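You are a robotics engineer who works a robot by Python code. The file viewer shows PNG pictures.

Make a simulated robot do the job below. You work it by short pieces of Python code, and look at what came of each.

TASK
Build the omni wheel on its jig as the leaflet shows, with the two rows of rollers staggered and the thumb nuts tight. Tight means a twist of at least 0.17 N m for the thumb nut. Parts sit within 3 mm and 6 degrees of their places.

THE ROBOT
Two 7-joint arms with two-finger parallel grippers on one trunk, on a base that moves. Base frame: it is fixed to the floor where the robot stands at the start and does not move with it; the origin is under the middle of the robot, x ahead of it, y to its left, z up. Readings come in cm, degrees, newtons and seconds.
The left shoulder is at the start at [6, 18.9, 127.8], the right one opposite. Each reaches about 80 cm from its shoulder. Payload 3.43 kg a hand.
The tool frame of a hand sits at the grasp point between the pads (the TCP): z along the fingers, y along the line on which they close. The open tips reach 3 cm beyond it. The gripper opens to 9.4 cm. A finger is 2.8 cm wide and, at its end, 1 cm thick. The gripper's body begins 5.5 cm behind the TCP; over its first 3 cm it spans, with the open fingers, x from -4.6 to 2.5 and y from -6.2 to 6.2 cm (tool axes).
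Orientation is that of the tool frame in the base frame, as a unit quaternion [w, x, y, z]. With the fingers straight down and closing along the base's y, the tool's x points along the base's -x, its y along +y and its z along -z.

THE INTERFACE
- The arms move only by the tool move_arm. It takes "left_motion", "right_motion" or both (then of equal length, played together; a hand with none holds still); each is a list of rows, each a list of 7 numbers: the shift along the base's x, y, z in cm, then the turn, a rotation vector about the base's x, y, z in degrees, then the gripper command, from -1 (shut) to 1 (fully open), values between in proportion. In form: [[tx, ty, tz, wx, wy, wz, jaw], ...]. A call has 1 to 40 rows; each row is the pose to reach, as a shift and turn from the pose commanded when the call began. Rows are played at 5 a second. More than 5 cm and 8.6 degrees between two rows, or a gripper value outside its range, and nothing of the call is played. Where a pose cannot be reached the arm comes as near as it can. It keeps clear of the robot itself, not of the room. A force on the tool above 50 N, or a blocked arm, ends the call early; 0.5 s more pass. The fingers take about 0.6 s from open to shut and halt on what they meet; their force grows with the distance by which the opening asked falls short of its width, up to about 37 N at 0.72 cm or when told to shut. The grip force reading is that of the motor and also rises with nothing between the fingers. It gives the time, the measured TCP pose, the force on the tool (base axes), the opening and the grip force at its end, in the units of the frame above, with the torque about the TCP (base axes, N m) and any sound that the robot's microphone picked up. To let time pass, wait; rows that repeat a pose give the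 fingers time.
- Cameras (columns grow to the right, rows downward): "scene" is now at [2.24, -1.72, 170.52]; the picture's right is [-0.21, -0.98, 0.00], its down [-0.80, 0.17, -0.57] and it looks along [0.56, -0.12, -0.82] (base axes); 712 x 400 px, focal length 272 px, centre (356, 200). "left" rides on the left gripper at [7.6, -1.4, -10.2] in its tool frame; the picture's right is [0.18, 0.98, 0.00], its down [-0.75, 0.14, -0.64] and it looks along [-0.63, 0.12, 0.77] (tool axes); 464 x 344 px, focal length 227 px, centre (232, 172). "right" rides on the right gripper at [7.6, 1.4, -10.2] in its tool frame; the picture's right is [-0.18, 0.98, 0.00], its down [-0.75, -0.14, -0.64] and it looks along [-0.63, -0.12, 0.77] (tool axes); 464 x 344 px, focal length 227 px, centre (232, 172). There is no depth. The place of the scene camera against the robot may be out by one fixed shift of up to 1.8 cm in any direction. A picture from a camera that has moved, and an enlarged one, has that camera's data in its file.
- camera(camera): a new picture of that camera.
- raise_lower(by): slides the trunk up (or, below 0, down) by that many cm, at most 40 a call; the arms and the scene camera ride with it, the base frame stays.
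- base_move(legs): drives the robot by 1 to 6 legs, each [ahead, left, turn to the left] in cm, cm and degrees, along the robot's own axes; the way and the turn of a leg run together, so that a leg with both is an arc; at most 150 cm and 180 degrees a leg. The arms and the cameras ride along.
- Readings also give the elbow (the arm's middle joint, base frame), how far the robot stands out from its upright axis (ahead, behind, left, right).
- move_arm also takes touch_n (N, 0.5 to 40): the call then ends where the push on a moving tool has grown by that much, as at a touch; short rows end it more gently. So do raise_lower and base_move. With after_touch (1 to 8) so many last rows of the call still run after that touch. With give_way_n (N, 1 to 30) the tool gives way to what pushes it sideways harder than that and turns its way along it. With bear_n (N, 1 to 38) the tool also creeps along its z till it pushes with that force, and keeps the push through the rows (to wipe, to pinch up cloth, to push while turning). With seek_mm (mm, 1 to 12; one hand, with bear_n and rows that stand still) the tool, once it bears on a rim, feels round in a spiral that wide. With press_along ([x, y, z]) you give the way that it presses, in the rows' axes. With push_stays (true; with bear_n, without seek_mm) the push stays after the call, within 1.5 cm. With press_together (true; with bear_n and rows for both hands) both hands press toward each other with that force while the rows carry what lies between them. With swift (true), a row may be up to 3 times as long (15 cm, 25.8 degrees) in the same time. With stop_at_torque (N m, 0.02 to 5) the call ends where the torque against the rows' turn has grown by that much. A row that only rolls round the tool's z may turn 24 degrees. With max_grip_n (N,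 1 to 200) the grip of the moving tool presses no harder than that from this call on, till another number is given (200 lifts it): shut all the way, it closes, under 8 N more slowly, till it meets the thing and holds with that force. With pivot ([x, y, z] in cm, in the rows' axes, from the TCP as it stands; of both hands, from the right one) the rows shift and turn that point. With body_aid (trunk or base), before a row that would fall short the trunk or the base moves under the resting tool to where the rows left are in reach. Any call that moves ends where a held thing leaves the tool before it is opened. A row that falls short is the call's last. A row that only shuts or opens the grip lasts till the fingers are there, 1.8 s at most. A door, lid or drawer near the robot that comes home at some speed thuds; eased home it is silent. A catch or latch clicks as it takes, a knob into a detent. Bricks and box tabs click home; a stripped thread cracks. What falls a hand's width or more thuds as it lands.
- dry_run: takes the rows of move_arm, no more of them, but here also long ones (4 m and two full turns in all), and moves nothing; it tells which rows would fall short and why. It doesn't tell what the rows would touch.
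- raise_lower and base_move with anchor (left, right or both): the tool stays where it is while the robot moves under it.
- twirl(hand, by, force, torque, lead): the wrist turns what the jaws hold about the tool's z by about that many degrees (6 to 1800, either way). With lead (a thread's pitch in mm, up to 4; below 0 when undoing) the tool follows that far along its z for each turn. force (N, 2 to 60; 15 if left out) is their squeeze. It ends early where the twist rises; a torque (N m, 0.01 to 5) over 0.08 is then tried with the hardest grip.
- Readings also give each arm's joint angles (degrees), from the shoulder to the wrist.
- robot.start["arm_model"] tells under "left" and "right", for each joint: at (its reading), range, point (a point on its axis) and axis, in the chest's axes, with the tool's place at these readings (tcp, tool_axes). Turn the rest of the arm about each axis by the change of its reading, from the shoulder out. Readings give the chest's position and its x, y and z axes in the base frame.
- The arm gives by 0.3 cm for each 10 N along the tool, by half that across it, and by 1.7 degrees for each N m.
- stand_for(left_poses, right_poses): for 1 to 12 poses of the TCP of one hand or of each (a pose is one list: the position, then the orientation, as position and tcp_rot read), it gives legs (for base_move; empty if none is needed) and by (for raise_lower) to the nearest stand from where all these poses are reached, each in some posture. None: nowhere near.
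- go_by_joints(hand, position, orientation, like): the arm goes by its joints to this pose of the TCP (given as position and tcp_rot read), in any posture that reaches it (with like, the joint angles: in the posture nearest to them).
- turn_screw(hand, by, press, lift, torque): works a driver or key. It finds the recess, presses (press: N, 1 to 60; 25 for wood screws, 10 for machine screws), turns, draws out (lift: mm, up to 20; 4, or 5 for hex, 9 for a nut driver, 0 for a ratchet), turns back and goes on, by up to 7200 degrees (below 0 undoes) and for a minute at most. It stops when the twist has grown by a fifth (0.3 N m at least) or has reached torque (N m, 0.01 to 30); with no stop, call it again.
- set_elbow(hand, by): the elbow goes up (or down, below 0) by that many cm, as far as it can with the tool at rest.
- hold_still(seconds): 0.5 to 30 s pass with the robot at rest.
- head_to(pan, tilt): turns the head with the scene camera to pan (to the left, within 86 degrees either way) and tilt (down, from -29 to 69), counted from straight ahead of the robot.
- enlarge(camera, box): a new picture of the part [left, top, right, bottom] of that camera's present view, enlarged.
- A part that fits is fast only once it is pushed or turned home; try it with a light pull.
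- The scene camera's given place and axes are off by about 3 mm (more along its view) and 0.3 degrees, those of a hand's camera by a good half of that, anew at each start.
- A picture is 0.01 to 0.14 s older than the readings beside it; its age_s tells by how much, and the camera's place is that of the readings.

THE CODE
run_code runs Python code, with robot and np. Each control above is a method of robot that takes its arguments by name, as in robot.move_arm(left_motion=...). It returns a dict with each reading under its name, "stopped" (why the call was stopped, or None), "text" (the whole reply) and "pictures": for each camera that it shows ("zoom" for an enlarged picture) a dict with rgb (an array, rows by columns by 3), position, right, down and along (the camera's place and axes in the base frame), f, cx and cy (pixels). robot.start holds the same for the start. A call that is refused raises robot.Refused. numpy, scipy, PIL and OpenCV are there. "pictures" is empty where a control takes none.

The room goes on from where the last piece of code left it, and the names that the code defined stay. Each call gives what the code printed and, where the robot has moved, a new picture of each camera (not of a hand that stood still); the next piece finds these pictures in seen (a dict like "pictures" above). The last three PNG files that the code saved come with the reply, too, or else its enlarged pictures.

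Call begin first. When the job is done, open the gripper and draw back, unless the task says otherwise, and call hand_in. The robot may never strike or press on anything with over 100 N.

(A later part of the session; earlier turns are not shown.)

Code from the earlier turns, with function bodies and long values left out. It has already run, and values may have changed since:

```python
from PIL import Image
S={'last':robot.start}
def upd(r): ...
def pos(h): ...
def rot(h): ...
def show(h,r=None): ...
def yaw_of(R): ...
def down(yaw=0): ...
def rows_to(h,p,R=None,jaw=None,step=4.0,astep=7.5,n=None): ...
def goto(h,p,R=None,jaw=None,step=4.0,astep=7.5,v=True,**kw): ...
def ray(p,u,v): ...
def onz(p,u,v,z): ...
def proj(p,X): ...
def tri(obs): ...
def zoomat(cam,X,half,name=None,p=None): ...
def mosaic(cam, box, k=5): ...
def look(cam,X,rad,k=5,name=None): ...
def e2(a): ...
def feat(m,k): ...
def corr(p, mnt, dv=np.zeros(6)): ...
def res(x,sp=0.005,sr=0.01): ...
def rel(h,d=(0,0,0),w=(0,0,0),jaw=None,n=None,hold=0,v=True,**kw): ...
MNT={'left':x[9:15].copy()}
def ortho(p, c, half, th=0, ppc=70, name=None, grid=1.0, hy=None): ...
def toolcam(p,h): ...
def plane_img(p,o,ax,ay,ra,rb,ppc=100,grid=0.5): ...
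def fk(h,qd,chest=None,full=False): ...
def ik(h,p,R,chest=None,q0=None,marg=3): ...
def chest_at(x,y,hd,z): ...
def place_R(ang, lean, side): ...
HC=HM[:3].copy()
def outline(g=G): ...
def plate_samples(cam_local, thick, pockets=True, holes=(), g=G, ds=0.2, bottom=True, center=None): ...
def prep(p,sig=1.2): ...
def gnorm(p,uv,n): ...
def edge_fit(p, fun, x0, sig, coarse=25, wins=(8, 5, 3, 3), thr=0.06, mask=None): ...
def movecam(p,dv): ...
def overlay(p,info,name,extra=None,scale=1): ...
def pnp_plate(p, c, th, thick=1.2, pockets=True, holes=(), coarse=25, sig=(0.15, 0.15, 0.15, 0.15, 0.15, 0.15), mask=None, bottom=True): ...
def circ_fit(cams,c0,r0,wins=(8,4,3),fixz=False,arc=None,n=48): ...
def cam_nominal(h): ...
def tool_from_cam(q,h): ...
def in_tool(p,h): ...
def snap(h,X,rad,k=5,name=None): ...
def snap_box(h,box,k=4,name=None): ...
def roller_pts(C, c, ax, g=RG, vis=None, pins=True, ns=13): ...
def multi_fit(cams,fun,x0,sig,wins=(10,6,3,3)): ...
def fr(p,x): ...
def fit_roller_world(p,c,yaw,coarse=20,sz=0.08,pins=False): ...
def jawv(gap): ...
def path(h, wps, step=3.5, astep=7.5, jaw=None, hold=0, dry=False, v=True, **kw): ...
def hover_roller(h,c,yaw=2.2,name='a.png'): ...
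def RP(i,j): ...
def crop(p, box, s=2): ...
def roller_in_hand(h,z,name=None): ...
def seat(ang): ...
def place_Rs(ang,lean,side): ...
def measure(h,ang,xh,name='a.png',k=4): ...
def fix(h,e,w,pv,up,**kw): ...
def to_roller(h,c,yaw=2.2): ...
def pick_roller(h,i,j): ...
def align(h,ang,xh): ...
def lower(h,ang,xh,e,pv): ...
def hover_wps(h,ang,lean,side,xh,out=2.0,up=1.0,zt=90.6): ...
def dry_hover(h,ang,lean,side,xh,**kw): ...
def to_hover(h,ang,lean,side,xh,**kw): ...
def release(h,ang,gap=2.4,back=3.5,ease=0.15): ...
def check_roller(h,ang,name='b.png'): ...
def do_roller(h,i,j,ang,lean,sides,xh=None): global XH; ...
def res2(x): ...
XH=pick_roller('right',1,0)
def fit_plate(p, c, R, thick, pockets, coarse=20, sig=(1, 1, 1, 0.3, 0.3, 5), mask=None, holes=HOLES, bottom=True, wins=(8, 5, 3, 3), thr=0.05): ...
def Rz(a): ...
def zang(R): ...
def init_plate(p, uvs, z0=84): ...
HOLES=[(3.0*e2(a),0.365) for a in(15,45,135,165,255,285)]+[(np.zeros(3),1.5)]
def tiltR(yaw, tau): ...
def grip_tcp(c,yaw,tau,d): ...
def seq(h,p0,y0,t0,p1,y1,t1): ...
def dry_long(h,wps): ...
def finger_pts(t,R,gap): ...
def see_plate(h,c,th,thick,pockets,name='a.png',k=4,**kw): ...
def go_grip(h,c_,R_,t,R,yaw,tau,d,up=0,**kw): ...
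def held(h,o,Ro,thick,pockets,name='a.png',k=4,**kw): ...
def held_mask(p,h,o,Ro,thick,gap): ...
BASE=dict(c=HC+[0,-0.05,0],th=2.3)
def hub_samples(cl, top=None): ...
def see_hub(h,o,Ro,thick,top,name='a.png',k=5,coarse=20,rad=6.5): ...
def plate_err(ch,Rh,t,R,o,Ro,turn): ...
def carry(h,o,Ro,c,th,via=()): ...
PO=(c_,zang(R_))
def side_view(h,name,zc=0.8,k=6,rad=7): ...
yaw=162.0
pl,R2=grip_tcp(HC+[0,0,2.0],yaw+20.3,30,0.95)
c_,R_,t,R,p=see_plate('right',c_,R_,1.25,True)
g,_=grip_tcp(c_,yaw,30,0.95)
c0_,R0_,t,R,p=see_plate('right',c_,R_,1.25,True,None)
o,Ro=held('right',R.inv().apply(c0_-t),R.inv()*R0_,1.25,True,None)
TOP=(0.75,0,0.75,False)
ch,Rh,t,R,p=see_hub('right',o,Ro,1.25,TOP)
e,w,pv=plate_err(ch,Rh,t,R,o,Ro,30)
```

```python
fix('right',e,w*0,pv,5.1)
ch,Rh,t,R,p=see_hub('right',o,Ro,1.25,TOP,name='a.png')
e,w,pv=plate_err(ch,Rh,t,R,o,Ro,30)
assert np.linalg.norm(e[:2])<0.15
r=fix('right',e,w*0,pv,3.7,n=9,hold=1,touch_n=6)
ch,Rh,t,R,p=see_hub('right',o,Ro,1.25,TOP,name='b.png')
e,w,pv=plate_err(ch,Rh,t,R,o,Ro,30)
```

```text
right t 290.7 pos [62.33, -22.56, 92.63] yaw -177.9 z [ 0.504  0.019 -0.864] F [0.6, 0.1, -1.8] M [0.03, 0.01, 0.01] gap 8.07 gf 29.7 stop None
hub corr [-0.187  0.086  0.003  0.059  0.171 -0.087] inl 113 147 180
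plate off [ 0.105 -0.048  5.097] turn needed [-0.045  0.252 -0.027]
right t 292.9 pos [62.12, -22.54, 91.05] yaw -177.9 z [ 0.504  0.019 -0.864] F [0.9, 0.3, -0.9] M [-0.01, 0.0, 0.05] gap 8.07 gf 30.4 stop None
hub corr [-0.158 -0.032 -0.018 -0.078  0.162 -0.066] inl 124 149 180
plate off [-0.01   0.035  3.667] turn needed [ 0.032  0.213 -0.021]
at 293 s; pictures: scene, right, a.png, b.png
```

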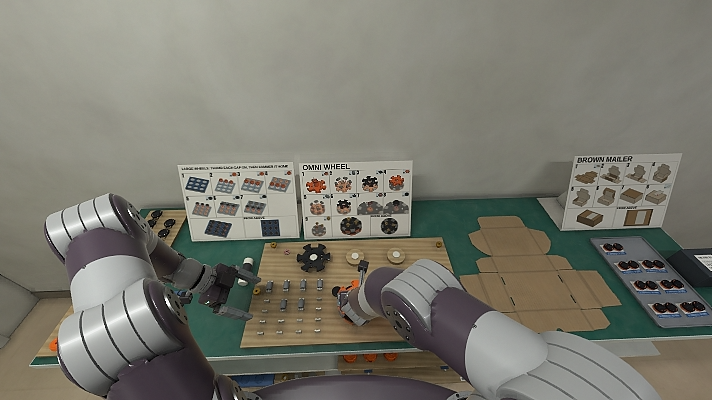

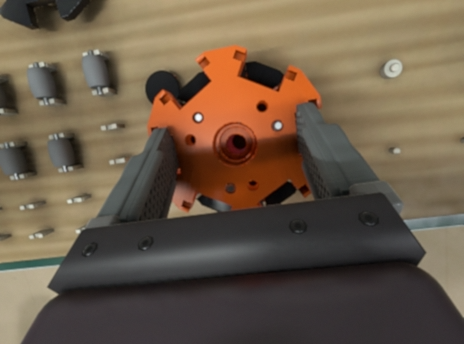

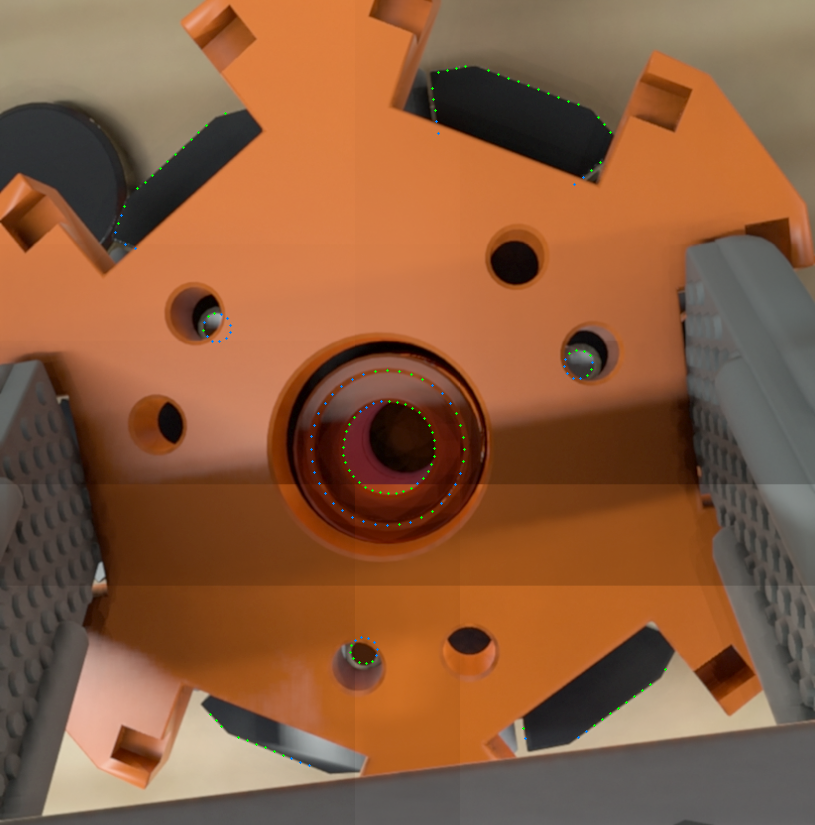

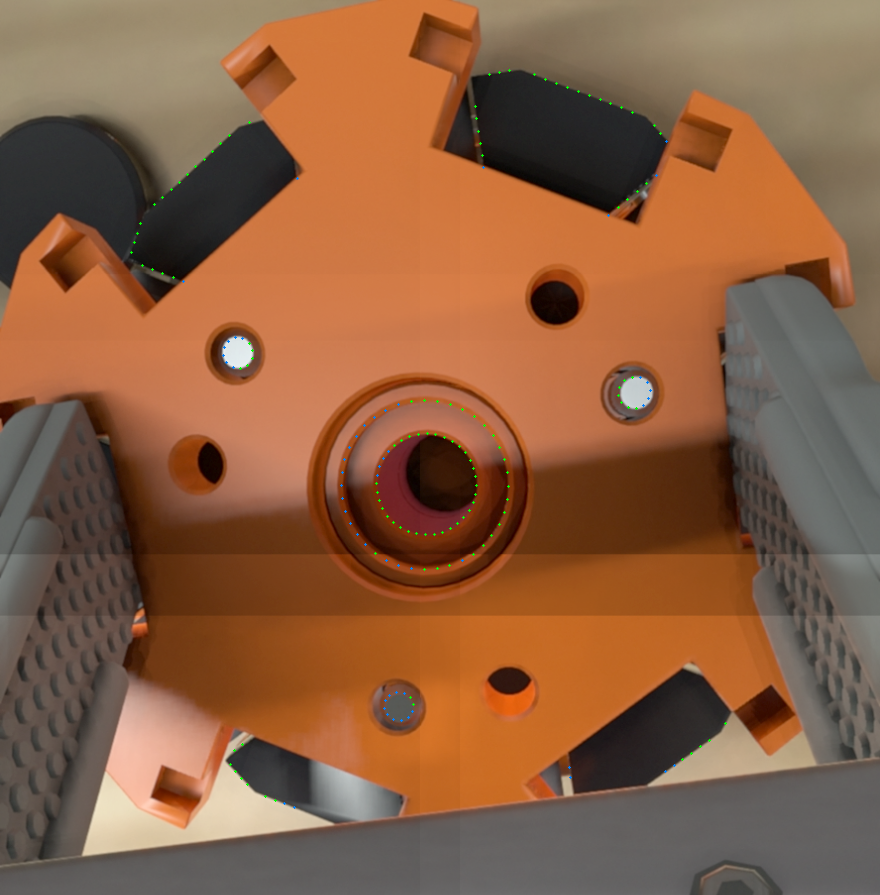

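```python
r=fix('right',e,w*0,pv,1.75,n=12,hold=1,touch_n=5)
ch,Rh,t,R,p=see_hub('right',o,Ro,1.25,TOP,name=None,k=4)
e,w,pv=plate_err(ch,Rh,t,R,o,Ro,30)
assert e[2]<2.25
rel('right',jaw=jawv(8.6),hold=4)
rel('right',[0,0,5],n=5,hold=1)
rel('right',jaw=1.0,hold=2,v=False)
p=snap('right',BASE['c']+[0,0,2],7,5)
c_,R_,info=fit_plate(p,BASE['c']+[0,0,2],Rz(32.2),1.25,True);print(c_,zang(R_),R_.apply([0,0,1]),info['inl'])
xb,m=circ_fit([p],c_+[0,0,0.87],0.7,wins=(5,3));print('bore',xb,m)
overlay(p,info,'a.png')
p=side_view('left','b.png')
```

```text
right t 295.9 pos [62.15, -22.58, 89.48] yaw -177.9 z [ 0.504  0.019 -0.864] F [-0.4, 0.3, 0.0] M [0.0, 0.0, -0.01] gap 8.07 gf 29.8 stop stopped in row 12 (right hand): the force on the tool changed by as much as was asked; the commanded pose now lies on the row's line, as far along as the tool got
hub corr [-0.055  0.006 -0.104 -0.093  0.19   0.023] inl 101 119 175
plate off [-0.014  0.014  2.071] turn needed [ 0.053  0.272 -0.004]
right t 297.0 pos [62.14, -22.59, 89.5] yaw -177.9 z [ 0.502  0.019 -0.865] F [0.2, 0.2, -0.1] M [-0.01, 0.02, -0.02] gap 8.64 gf 0.1 stop None
right t 298.4 pos [62.14, -22.61, 94.38] yaw -177.9 z [ 0.504  0.019 -0.864] F [-0.4, -0.7, -0.8] M [0.03, 0.01, 0.03] gap 8.64 gf 0.1 stop None
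[ 62.791 -22.58   87.102] 32.26581384527771 [-0.     0.004  1.   ] 423
bore [ 62.804 -22.602  87.972   0.691] 0.1988944115411162
at 299 s; pictures: scene, right, a.png, b.png
```

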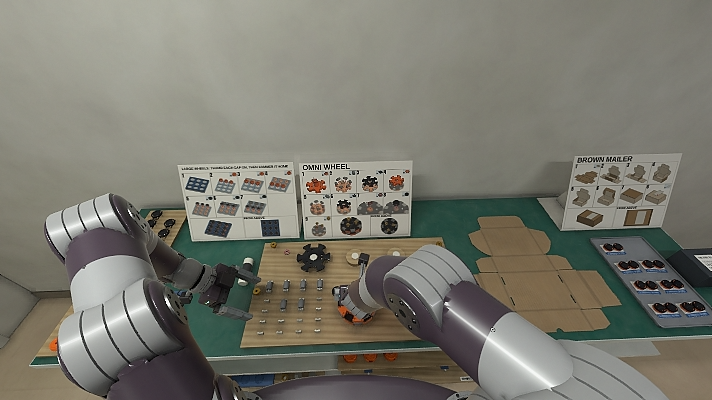

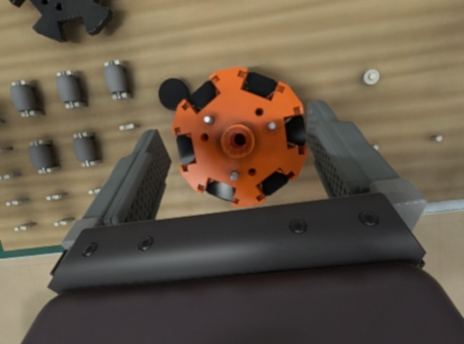

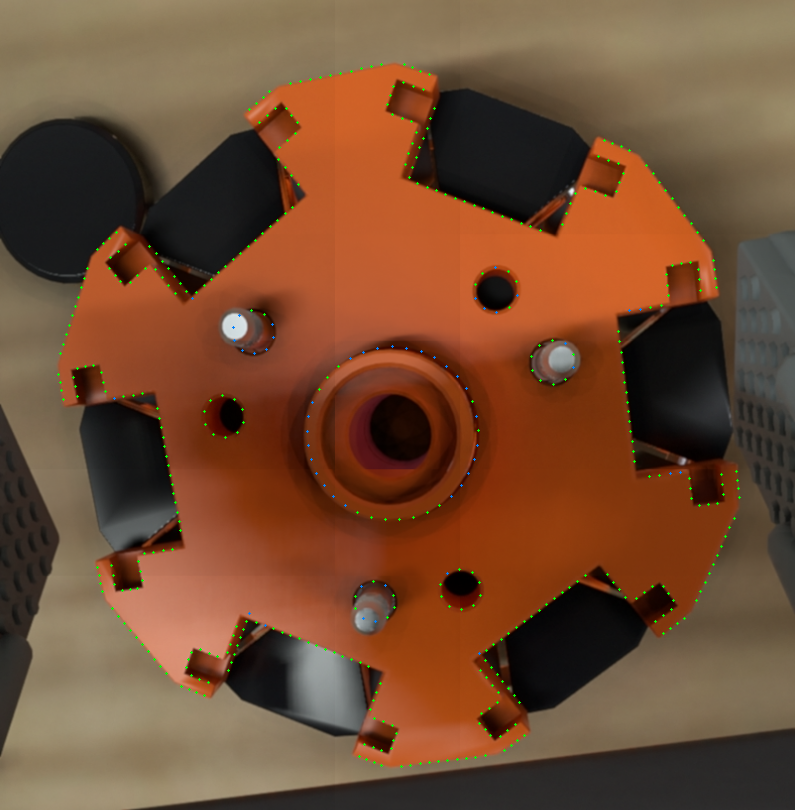

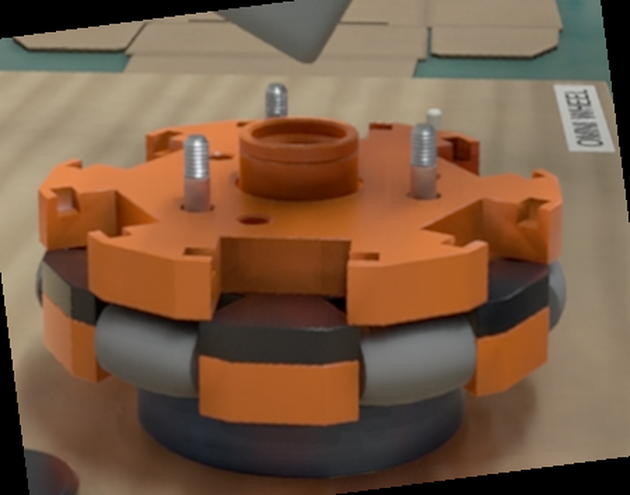

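```python
LAY=dict(c=np.array([62.92,-22.55,87.13]),th=32.25,holes=HOLES[:6],thick=1.25)
path('left',[([55,22,101],tiltR(-88,-20)),([50,25,102],down(-60))],v=False)
path('right',seq('right',pos('right'),182,30,[66,-22,97],80,0),v=False)
do_roller('right',2,0,300,30,(-1,1))
```

```text
roller [ 70.71  -10.124  82.969   2.054] inl 41 48 move [-0.102 -0.145 -2.551] dyaw -0.33
roller in tool [-0.007 -0.049  2.785] read z 2.839999999999989 43
again [-0.03  -0.01   2.626] 2.759999999999991 40
right t 316.6 pos [70.8, -10.1, 94.35] yaw 2.4 z [-0.002  0.01  -1.   ] F [-0.8, -0.2, 0.8] M [0.01, 0.01, -0.01] gap 1.9 gf 10.0 stop None
in hand [-0.027 -0.002  2.685 -0.216  0.449] inl 28 44
-1 right hand would fall short: row 8, 9, 10, 11, 12 (row 8: joint 3, 6 at its end (1 is at the shoulder); short by 1.7 cm and 8.0 degrees; another posture of the arm reaches the last pose; with body_aid the robot looks for a place from which the rows are in reach)
1 right hand would fall short: row 16, 17, 18, 19, 20, 21, 22, 23, 24 (row 16: joint 3, 6 at its end (1 is at the shoulder); short by 0.5 cm and 4.0 degrees; another posture of the arm reaches the last pose; with body_aid the robot looks for a place from which the rows are in reach)
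Traceback (most recent call last):
  File "code64", line 4, in <module>
    do_roller('right',2,0,300,30,(-1,1))
    ~~~~~~~~~^^^^^^^^^^^^^^^^^^^^^^^^^^^
  File "code38", line 9, in do_roller
    else: raise RuntimeError('no way')
          ^^^^^^^^^^^^^^^^^^^^^^^^^^^^
RuntimeError: no way
at 317 s; pictures: scene, right, left, c.png
```

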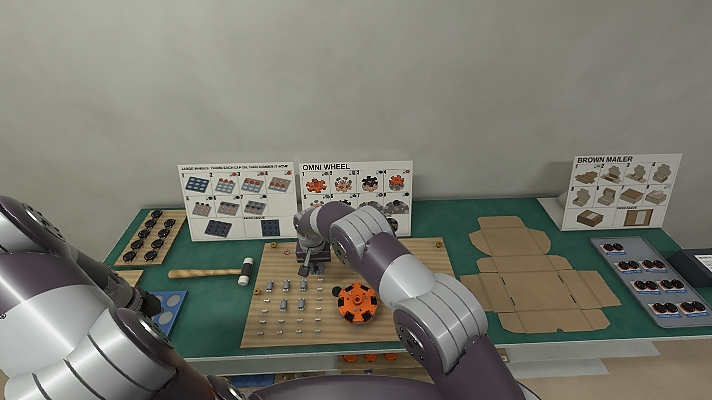

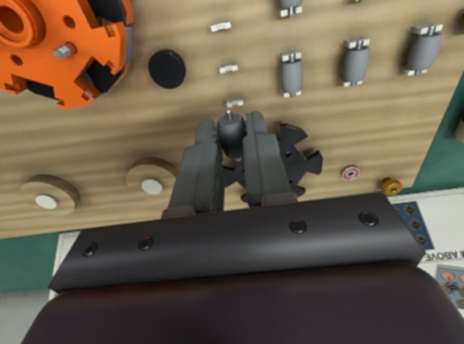

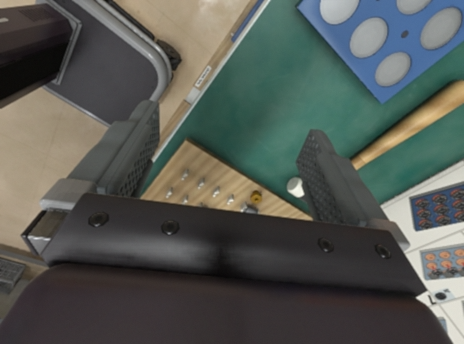

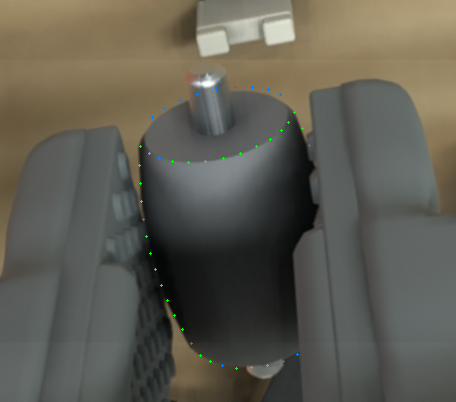

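```python
upd(robot.raise_lower(by=7,anchor='right'));print(S['last']['chest position'])
def best_lean(h,ang,leans,sides,xh,**kw):
    for lean in leans:
        for side in sides:
            d=dry_hover(h,ang,lean,side,xh,**kw)
            if 'every' in d: print('lean',lean,side);return lean,side
    raise RuntimeError(d)
def finish_roller(h,ang,lean,side,xh,**kw):
    to_hover(h,ang,lean,side,xh,**kw)
    e,w,pv=align(h,ang,xh)
    ok,e,w,pv=lower(h,ang,xh,e,pv)
    if not ok: print('NOT released');return False
    release(h,ang,ease=0.15 if ang in(0,120,240) else 0.08);check_roller(h,ang);return True
lean,side=best_lean('right',300,(28,25,22,19),(-1,),XH,out=0.8)
finish_roller('right',300,lean-1,side,XH,out=0.8)
```

```text
[23.24, -21.75, 129.64]
lean 25 -1
right t 322.2 pos [68.89, -25.53, 90.37] yaw 62.4 z [-0.358  0.188 -0.914] F [1.0, -2.7, 1.8] M [-0.01, -0.03, -0.01] gap 1.9 gf 10.2 stop None
radial 0.238 tang 0.023 up 0.892 | turn [-0.435  0.229  0.852] inl 313 520 cam corr [-0.12   0.007 -0.043 -0.028 -0.038 -0.966]
radial -0.023 tang -0.009 up 0.744 | turn [ 0.092 -0.048  0.433] inl 316 510 cam corr [-0.182  0.005 -0.129 -0.019  0.078 -1.056]
F [1.3, -2.1, 1.1]
right t 324.6 pos [68.52, -25.5, 89.8] yaw 62.6 z [-0.36   0.177 -0.916] F [-0.4, -0.1, 0.4] M [0.02, 0.02, 0.03] gap 1.9 gf 10.2 stop stopped in row 5 (right hand): the force on the tool changed by as much as was asked; the commanded pose now lies on the row's line, as far along as the tool got
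radial -0.160 tang 0.021 up 0.473 | turn [ 0.437 -0.23  -0.843] inl 309 520 cam corr [-0.056  0.311  0.12  -0.527 -0.012  0.189]
NOT released
at 325 s; pictures: scene, right, left, a.png
```

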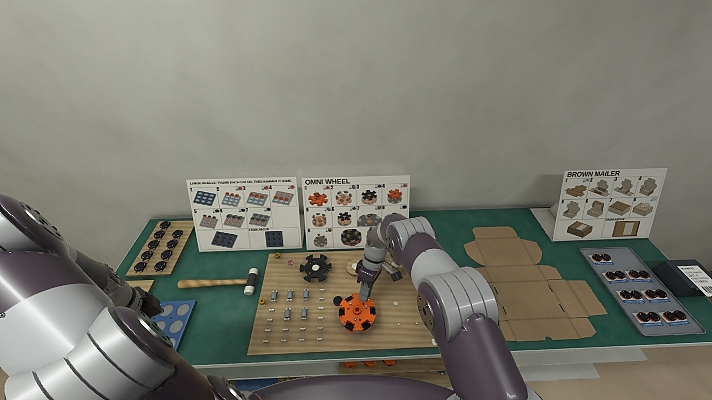

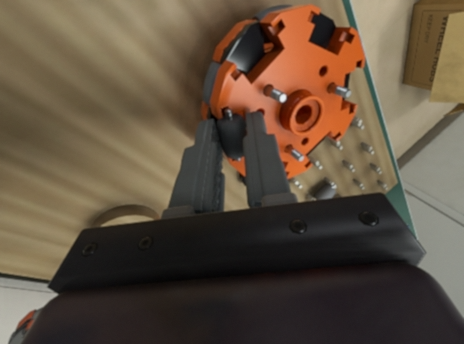

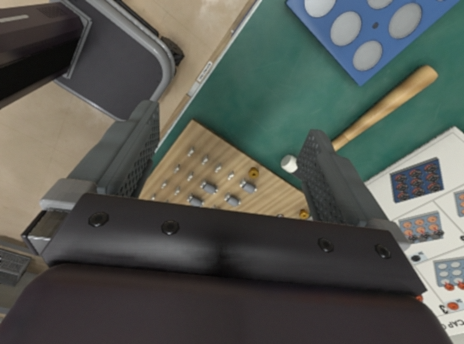

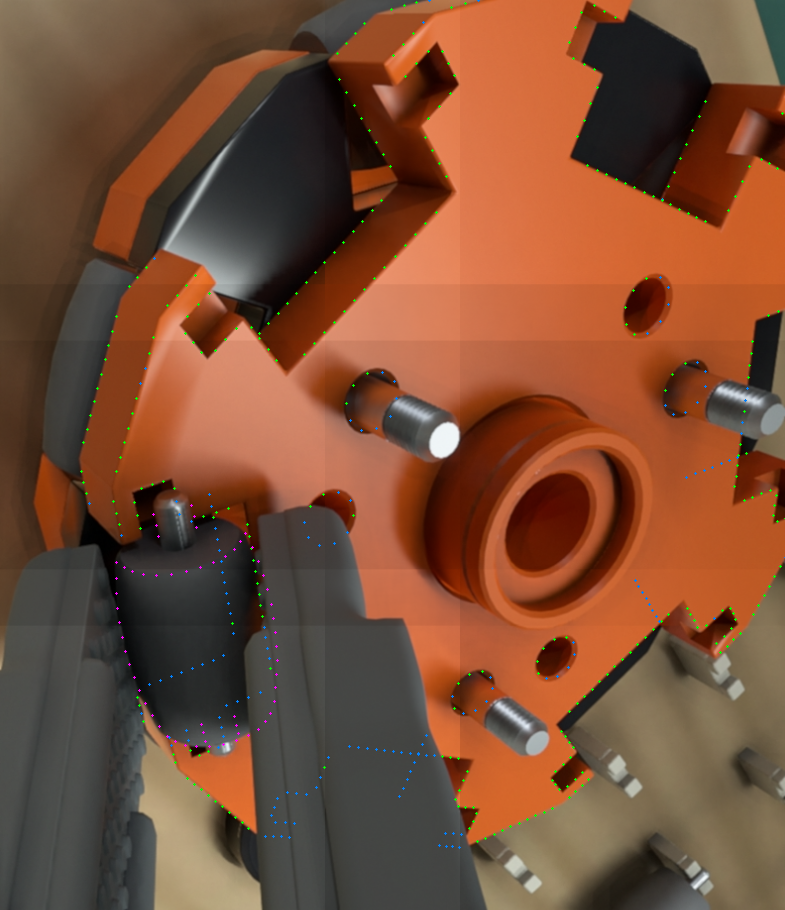

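```python
print(S['last']['right_joint angles'])
e,w,pv=measure('right',300,XH,None)
fix('right',e,w*0,pv,0.66,hold=5)
e,w,pv=measure('right',300,XH,None)
if np.linalg.norm(e[:2])>0.06:
    fix('right',e*[0.8,0.8,1],w*0,pv,0.6,hold=5);e,w,pv=measure('right',300,XH,None)
ok,e,w,pv=lower('right',300,XH,e,pv);print(ok)
```

```text
[-14.2, 73.0, 22.3, 52.3, 19.1, 52.5, -63.1]
radial -0.160 tang 0.019 up 0.470 | turn [ 0.438 -0.23  -0.82 ] inl 319 520 cam corr [-0.057  0.308  0.117 -0.52   0.002  0.166]
right t 326.0 pos [68.62, -25.56, 90.03] yaw 62.6 z [-0.36   0.177 -0.916] F [0.0, -0.8, 0.3] M [0.0, 0.01, 0.0] gap 1.9 gf 10.4 stop None
radial 0.028 tang -0.017 up 0.601 | turn [ 0.082 -0.043 -0.845] inl 323 510 cam corr [-0.069  0.082 -0.105 -0.002  0.069  0.177]
right t 327.2 pos [68.61, -25.5, 89.59] yaw 62.6 z [-0.36   0.177 -0.916] F [0.2, 0.7, -0.7] M [0.02, -0.02, 0.0] gap 1.86 gf 10.5 stop None
radial -0.040 tang 0.017 up 0.186 | turn [ 0.143 -0.075 -0.848] inl 310 510 cam corr [-0.031  0.02  -0.036  0.009  0.077  0.156]
True
at 327 s; pictures: scene, a.png
```

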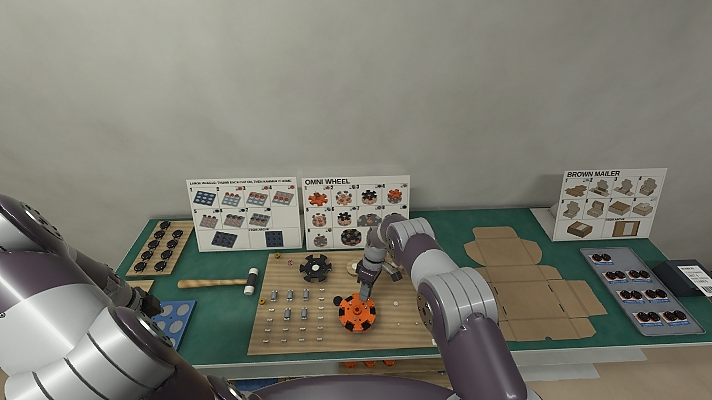

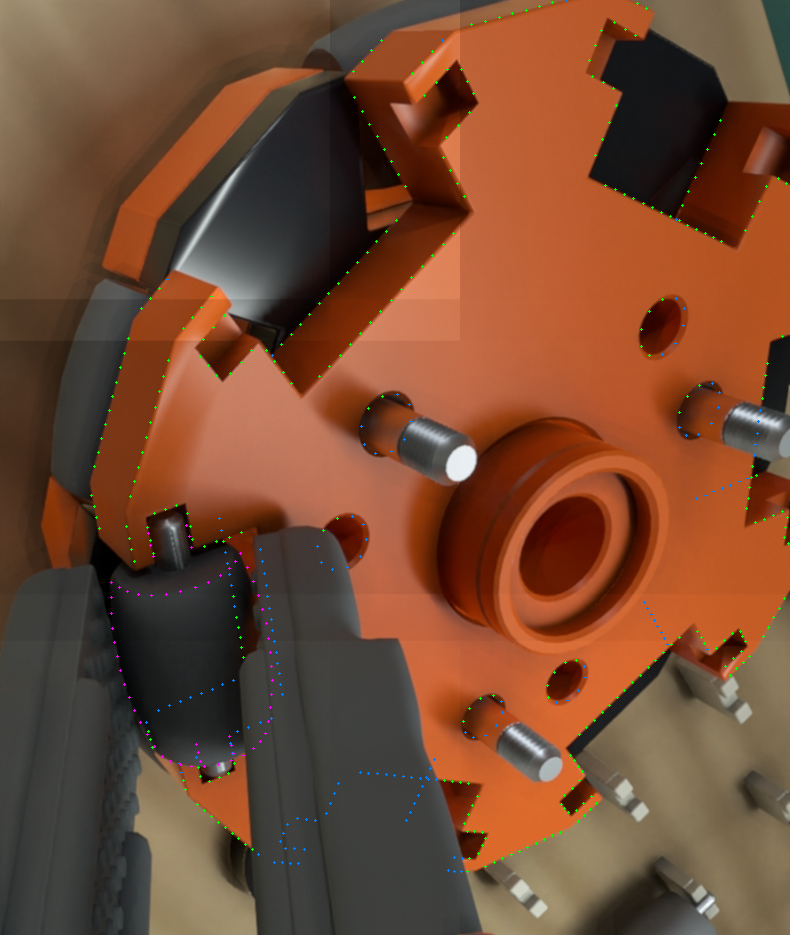

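```python
release('right',300,ease=0.08);check_roller('right',300,'a.png')
_hw=hover_wps
def hover_wps(h,ang,lean,side,xh,out=2.0,up=1.5,zt=91.0): return _hw(h,ang,lean,side,xh,out,up,zt)
def align(h,ang,xh):
    e,w,pv=measure(h,ang,xh,None)
    assert np.linalg.norm(e-[0,0,1.5])<0.9 and np.linalg.norm(w)<3
    fix(h,e,w if np.linalg.norm(w)>0.6 else w*0,pv,1.2,hold=3,v=False)
    e,w,pv=measure(h,ang,xh,None)
    fix(h,e*[.8,.8,1],w*0,pv,0.66,n=3,hold=4,v=False)
    e,w,pv=measure(h,ang,xh,None)
    if np.linalg.norm(e[:2])>0.08:
        fix(h,e*[.7,.7,1],w*0,pv,0.62,hold=4,v=False);e,w,pv=measure(h,ang,xh,None)
    print('F',S['last'][h+'_contact_force'])
    return e,w,pv
def lower(h,ang,xh,e,pv):
    assert np.linalg.norm(e[:2])<0.15
    fix(h,e*[.6,.6,1],np.zeros(3),pv,0.2,n=4,hold=1,touch_n=3)
    e,w,pv=measure(h,ang,xh,'a.png',5)
    a=LAY['th']+ang
    return abs(e@e2(a))<0.1 and abs(e@e2(a+90))<0.12 and e[2]<0.4,e,w,pv
to_roller('right',[66,-14]);upd(robot.raise_lower(by=-9,anchor='right'))
XH=pick_roller('right',1,1)
lean,side=best_lean('right',240,(35,30,27),(-1,1),XH,out=1.5)
finish_roller('right',240,lean,side,XH,out=1.5)
```

```text
right t 328.6 pos [68.64, -25.55, 89.62] yaw 62.5 z [-0.362  0.176 -0.916] F [0.0, -0.2, 0.2] M [0.01, 0.0, -0.03] gap 2.36 gf 0.1 stop None
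right t 330.1 pos [69.83, -26.09, 92.76] yaw 62.5 z [-0.363  0.175 -0.915] F [0.2, 0.6, 0.4] M [0.04, -0.01, -0.02] gap 2.36 gf 0.0 stop None
cam corr [-0.07   0.15  -0.096 -0.032  0.087  0.234] 331
roller [63.977 -4.811 83.031  1.974] inl 42 48 move [-0.037 -0.031 -2.573] dyaw -0.55
roller in tool [-0.04  -0.019  2.748] read z 2.819999999999993 38
right t 343.4 pos [63.81, -4.61, 94.23] yaw 2.4 z [-0.002  0.002 -1.   ] F [-0.1, 0.5, -0.1] M [0.01, 0.01, 0.03] gap 1.88 gf 9.9 stop None
in hand [-0.111 -0.01   2.777 -0.089  0.606] inl 30 44
lean 35 -1
right t 346.9 pos [62.96, -29.83, 90.6] yaw 2.5 z [-0.022  0.574 -0.819] F [0.6, 1.0, 0.2] M [0.03, 0.04, 0.01] gap 1.88 gf 9.5 stop None
radial 0.388 tang -0.136 up 1.540 | turn [-0.026  0.654 -0.004] inl 285 520 cam corr [ 0.006  0.104 -0.106 -0.071  0.171  0.182]
radial 0.048 tang -0.076 up 1.127 | turn [-0.005  0.12  -0.018] inl 296 520 cam corr [ 0.022  0.116  0.038 -0.04   0.047  0.312]
radial 0.008 tang 0.074 up 0.627 | turn [-0.005  0.14   0.168] inl 286 520 cam corr [0.094 0.067 0.059 0.022 0.092 0.078]
F [-0.1, -0.3, 0.8]
right t 350.7 pos [63.28, -29.45, 89.34] yaw 2.0 z [-0.028  0.574 -0.818] F [0.3, -0.6, -0.8] M [-0.03, 0.01, 0.02] gap 1.88 gf 9.4 stop None
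radial -0.021 tang -0.036 up 0.244 | turn [-0.005  0.122  0.146] inl 302 510 cam corr [-0.131  0.179  0.028 -0.034  0.099  0.119]
right t 352.1 pos [63.06, -29.57, 89.49] yaw 2.0 z [-0.028  0.574 -0.818] F [0.0, 0.2, -0.9] M [0.01, 0.01, -0.01] gap 2.37 gf 0.0 stop None
right t 353.9 pos [63.18, -31.51, 92.21] yaw 2.0 z [-0.028  0.573 -0.819] F [0.1, -0.1, -0.3] M [-0.04, 0.01, 0.03] gap 2.37 gf 0.2 stop None
cam corr [ 0.012  0.108 -0.048  0.027  0.01   0.091] 311
at 354 s; pictures: scene, right, left, c.png, a.png, b.png
```

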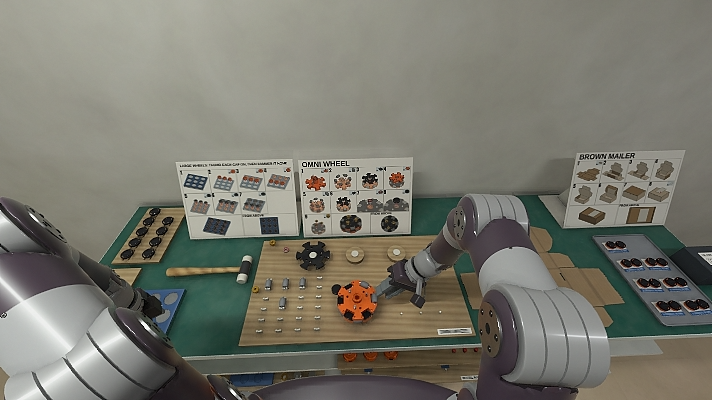

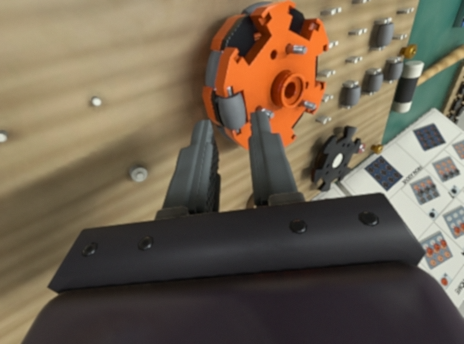

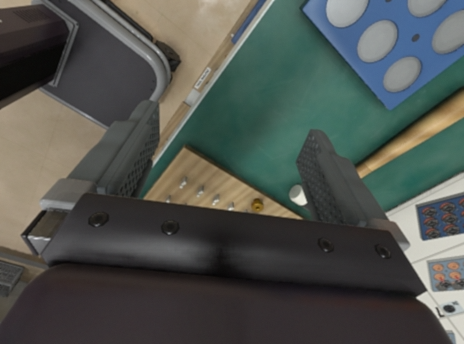

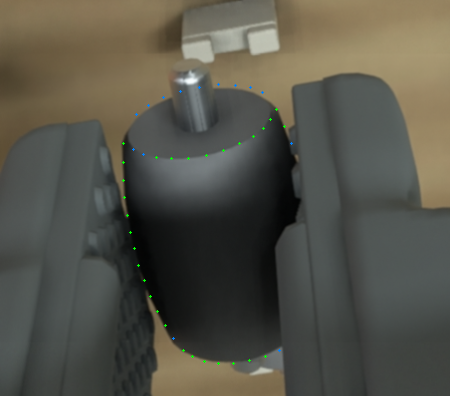

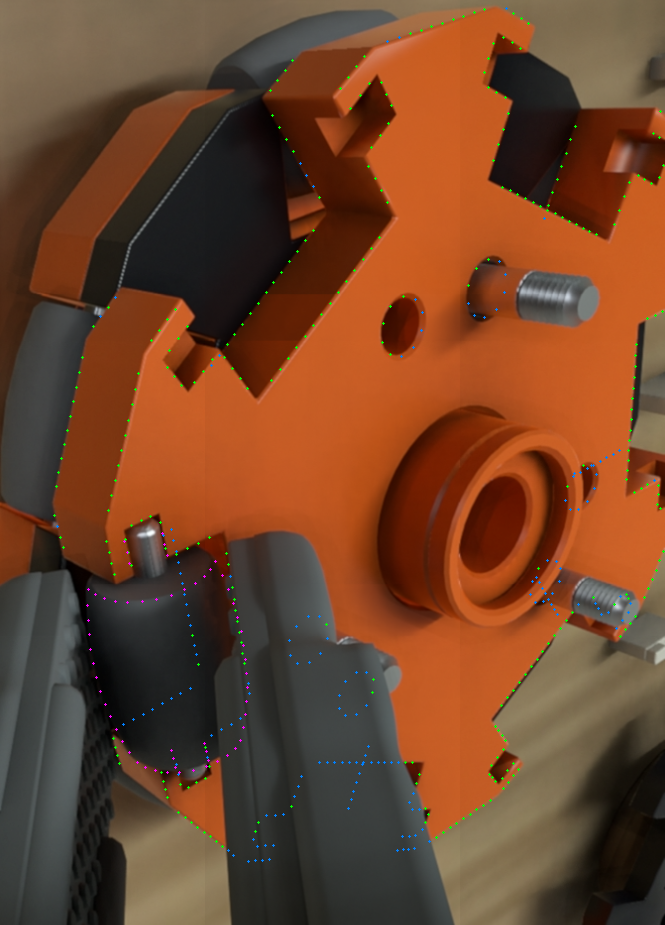

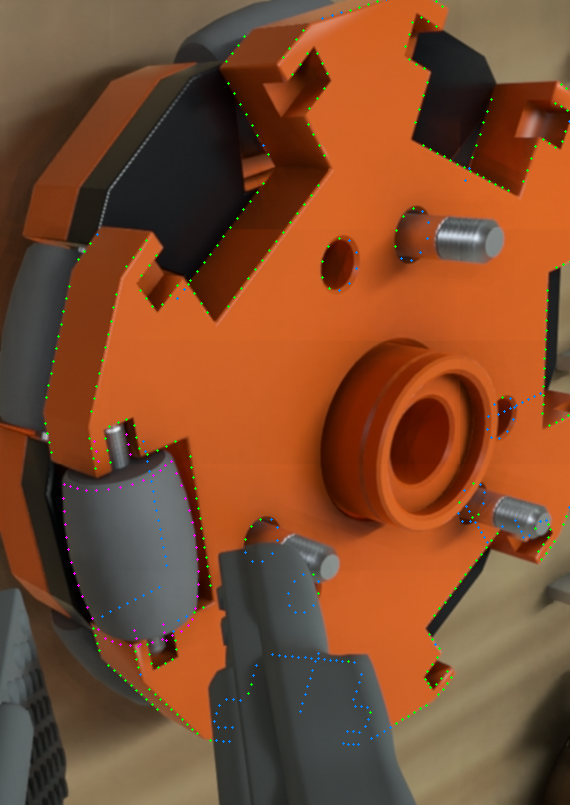

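```python
path('right',[(pos('right')+[0,-3,5],None),([58,-50,101],down(0)),([48,-64,103],down(-30))],jaw=1.0,v=False)
XH=pick_roller('left',1,2)
lean,side=best_lean('left',180,(30,26,22),(-1,1),XH,out=1.2)
finish_roller('left',180,lean,side,XH,out=1.2)
```

```text
roller [63.625  0.845 83.211  3.045] inl 35 48 move [ 0.05  -0.195 -2.468] dyaw 0.67
roller in tool [-0.032 -0.061  2.889] read z 2.799999999999997 40
again [-0.058  0.037  2.798] 2.819999999999993 40
left t 369.0 pos [63.51, 0.82, 94.32] yaw 2.4 z [-0.006 -0.    -1.   ] F [0.4, 0.1, 0.0] M [-0.03, -0.01, -0.03] gap 1.85 gf 10.0 stop None
in hand [-0.059 -0.039  2.777  0.665  0.617] inl 28 44
lean 30 -1
left t 373.0 pos [57.04, -26.29, 90.78] yaw -57.9 z [ 0.421  0.262 -0.868] F [-0.1, 0.1, 0.3] M [0.01, -0.02, -0.02] gap 1.85 gf 9.8 stop None
radial 0.295 tang 0.180 up 1.447 | turn [0.266 0.168 0.87 ] inl 294 510 cam corr [-0.041  0.029 -0.081  0.098  0.209  0.005]
radial -0.058 tang 0.030 up 1.202 | turn [-0.089 -0.056  0.065] inl 276 510 cam corr [ 0.115  0.021 -0.117  0.109  0.07   0.073]
radial -0.055 tang 0.024 up 0.616 | turn [-0.157 -0.099  0.041] inl 284 510 cam corr [ 0.175 -0.049  0.048  0.144  0.096  0.012]
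F [0.4, 0.7, 0.2]
left t 376.8 pos [57.33, -26.1, 89.67] yaw -57.2 z [ 0.416  0.275 -0.867] F [-1.0, 0.7, -0.1] M [-0.03, -0.01, 0.0] gap 1.85 gf 9.6 stop None
radial -0.005 tang 0.060 up 0.271 | turn [-0.16  -0.101  0.025] inl 289 510 cam corr [ 0.056 -0.048  0.056  0.112  0.201  0.08 ]
left t 378.2 pos [57.25, -26.14, 89.57] yaw -57.2 z [ 0.414  0.276 -0.867] F [-0.4, 0.5, -0.7] M [-0.01, 0.03, 0.0] gap 2.37 gf 0.0 stop None
left t 379.4 pos [55.6, -27.18, 92.68] yaw -57.2 z [ 0.414  0.276 -0.867] F [-0.1, 0.7, -0.2] M [0.03, -0.03, 0.0] gap 2.37 gf 0.0 stop None
cam corr [ 0.092 -0.123 -0.104  0.068  0.084  0.047] 327
at 379 s; pictures: scene, right, left, c.png, a.png, b.png
```

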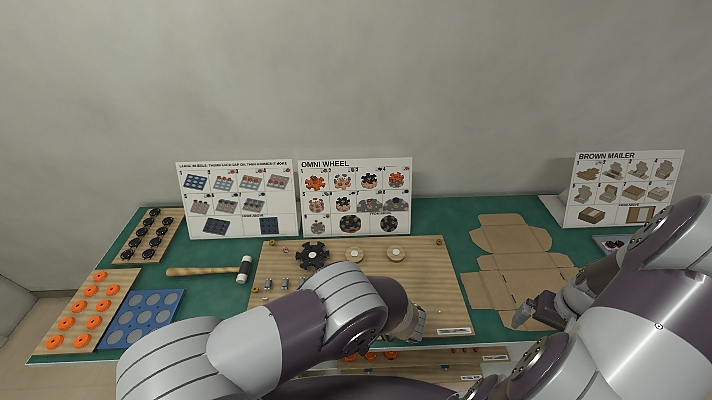

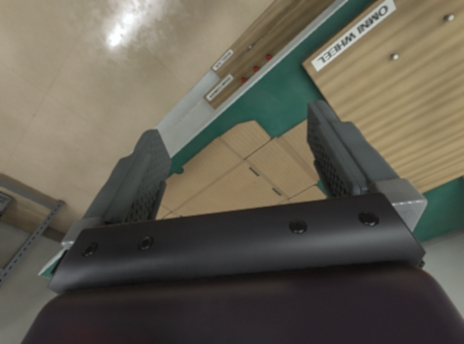

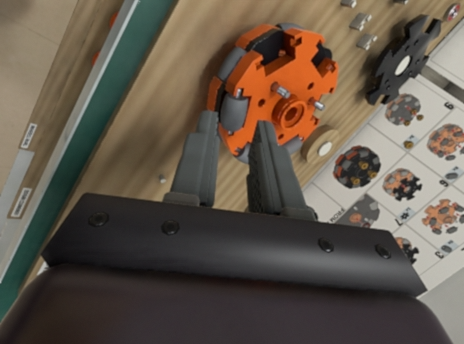

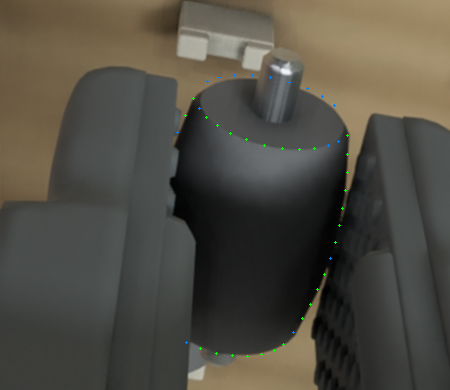

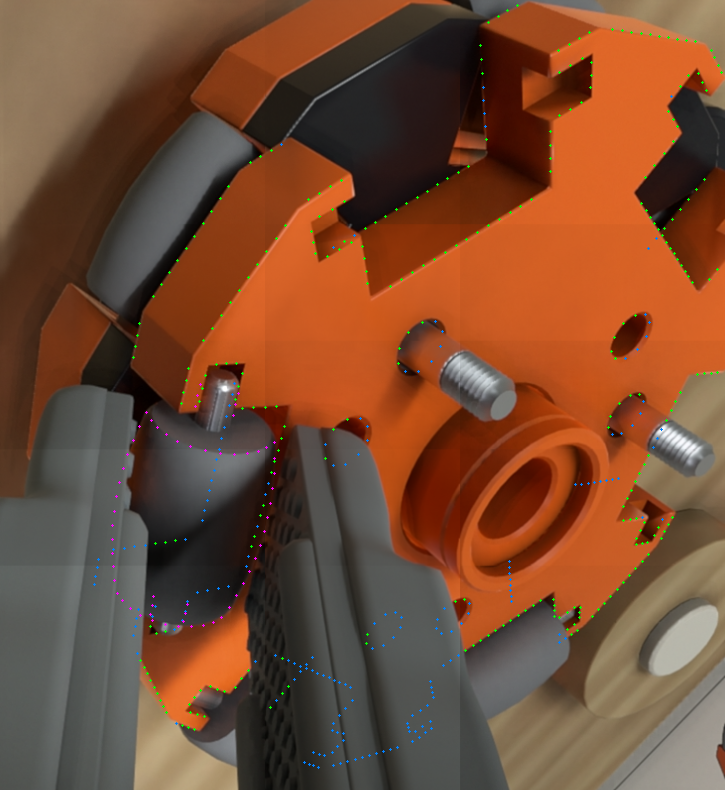

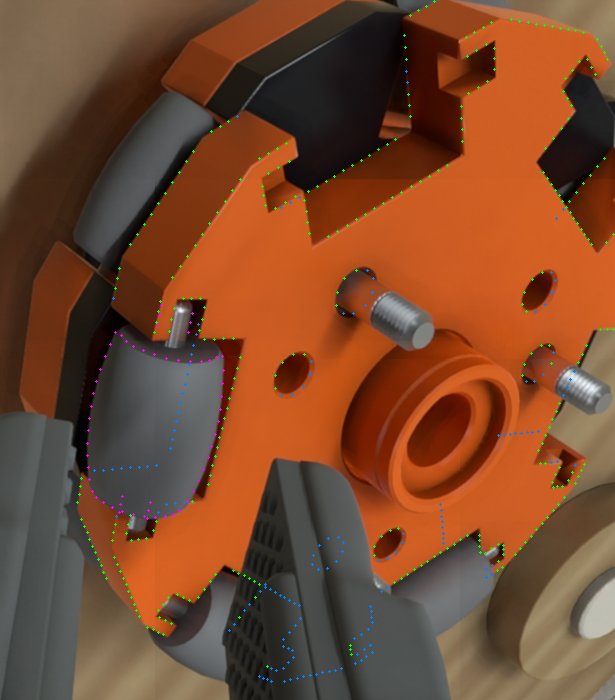

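```python
XH=pick_roller('left',2,1)
lean,side=best_lean('left',120,(33,30,27),(1,-1),XH,out=1.2)
finish_roller('left',120,lean,side,XH,out=1.2)
```

```text
roller [70.666 -4.521 83.119  2.402] inl 41 48 move [-0.276 -0.365 -2.578] dyaw 0.48
roller in tool [0.022 0.13  2.514] read z 2.5 40
again [0.05  0.051 2.694] 2.819999999999993 36
left t 389.8 pos [70.63, -4.45, 94.35] yaw 1.9 z [ 0.002  0.004 -1.   ] F [0.7, 0.1, -0.4] M [0.02, 0.0, 0.03] gap 1.88 gf 10.5 stop None
in hand [ 0.016 -0.034  2.731  0.278  0.953] inl 26 44
Traceback (most recent call last):
  File "code69", line 2, in <module>
    lean,side=best_lean('left',120,(33,30,27),(1,-1),XH,out=1.2)
              ~~~~~~~~~^^^^^^^^^^^^^^^^^^^^^^^^^^^^^^^^^^^^^^^^^
  File "code65", line 7, in best_lean
    raise RuntimeError(d)
RuntimeError: left hand would fall short: row 16, 17, 18, 19, 20, 21 (row 16: joint 2, 3, 7 at its end (1 is at the shoulder); short by 1.3 cm and 7.0 degrees; another posture of the arm reaches the last pose; with body_aid the robot looks for a place from which the rows are in reach)
at 390 s; pictures: scene, left, c.png
```

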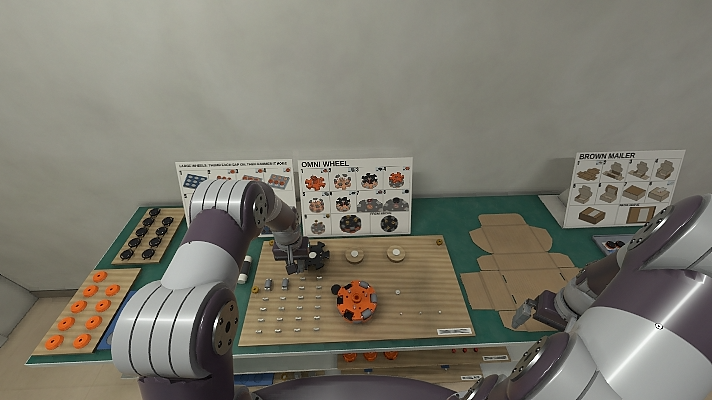

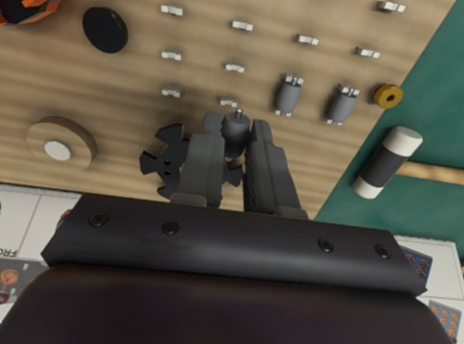

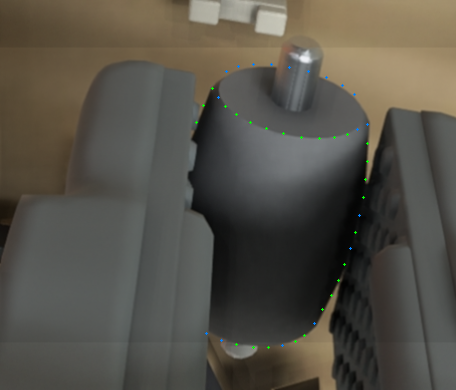

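```python
print(dry_hover('left',120,27,1,XH,out=1.2))
lean,side=best_lean('left',60,(30,27),(1,-1),XH,out=1.2)
finish_roller('left',60,lean,side,XH,out=1.2)
```

```text
left hand would fall short: row 12, 13, 14, 15 (row 12: joint 2, 3, 5 at its end (1 is at the shoulder); short by 1.9 cm and 6.0 degrees; another posture of the arm reaches the last pose; with body_aid the robot looks for a place from which the rows are in reach)
lean 30 1
left t 392.9 pos [62.65, -15.7, 90.44] yaw 2.2 z [ 0.023 -0.504 -0.864] F [0.0, -0.1, 0.4] M [0.01, 0.02, 0.0] gap 1.88 gf 10.5 stop None
radial 0.272 tang 0.066 up 1.277 | turn [-0.04   1.016 -0.263] inl 309 510 cam corr [ 0.058 -0.201 -0.055 -0.003  0.123 -0.083]
radial -0.036 tang -0.024 up 1.146 | turn [-0.003  0.073  0.174] inl 279 510 cam corr [ 0.048 -0.13  -0.026  0.073  0.016 -0.105]
radial 0.037 tang -0.042 up 0.690 | turn [-0.002  0.058  0.162] inl 300 510 cam corr [ 0.023 -0.097 -0.074  0.036  0.074  0.01 ]
F [0.8, -0.2, 0.0]
left t 396.6 pos [62.72, -15.92, 89.35] yaw 2.2 z [ 0.005 -0.502 -0.865] F [-0.6, 0.0, 0.8] M [-0.01, -0.01, -0.02] gap 1.88 gf 10.7 stop None
radial -0.042 tang 0.041 up 0.109 | turn [-0.     0.008  0.458] inl 291 510 cam corr [ 0.11  -0.131 -0.153  0.026  0.113 -0.292]
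left t 398.0 pos [62.71, -15.79, 89.46] yaw 2.3 z [ 0.003 -0.502 -0.865] F [0.5, -0.4, -1.4] M [0.0, 0.01, -0.04] gap 2.38 gf 0.0 stop None
left t 399.4 pos [62.74, -14.06, 92.51] yaw 2.4 z [ 0.004 -0.502 -0.865] F [0.1, -0.3, 0.0] M [0.02, -0.01, 0.03] gap 2.38 gf 0.0 stop None
cam corr [ 0.07  -0.158 -0.032 -0.075  0.039 -0.327] 320
at 399 s; pictures: scene, left, a.png, b.png
```

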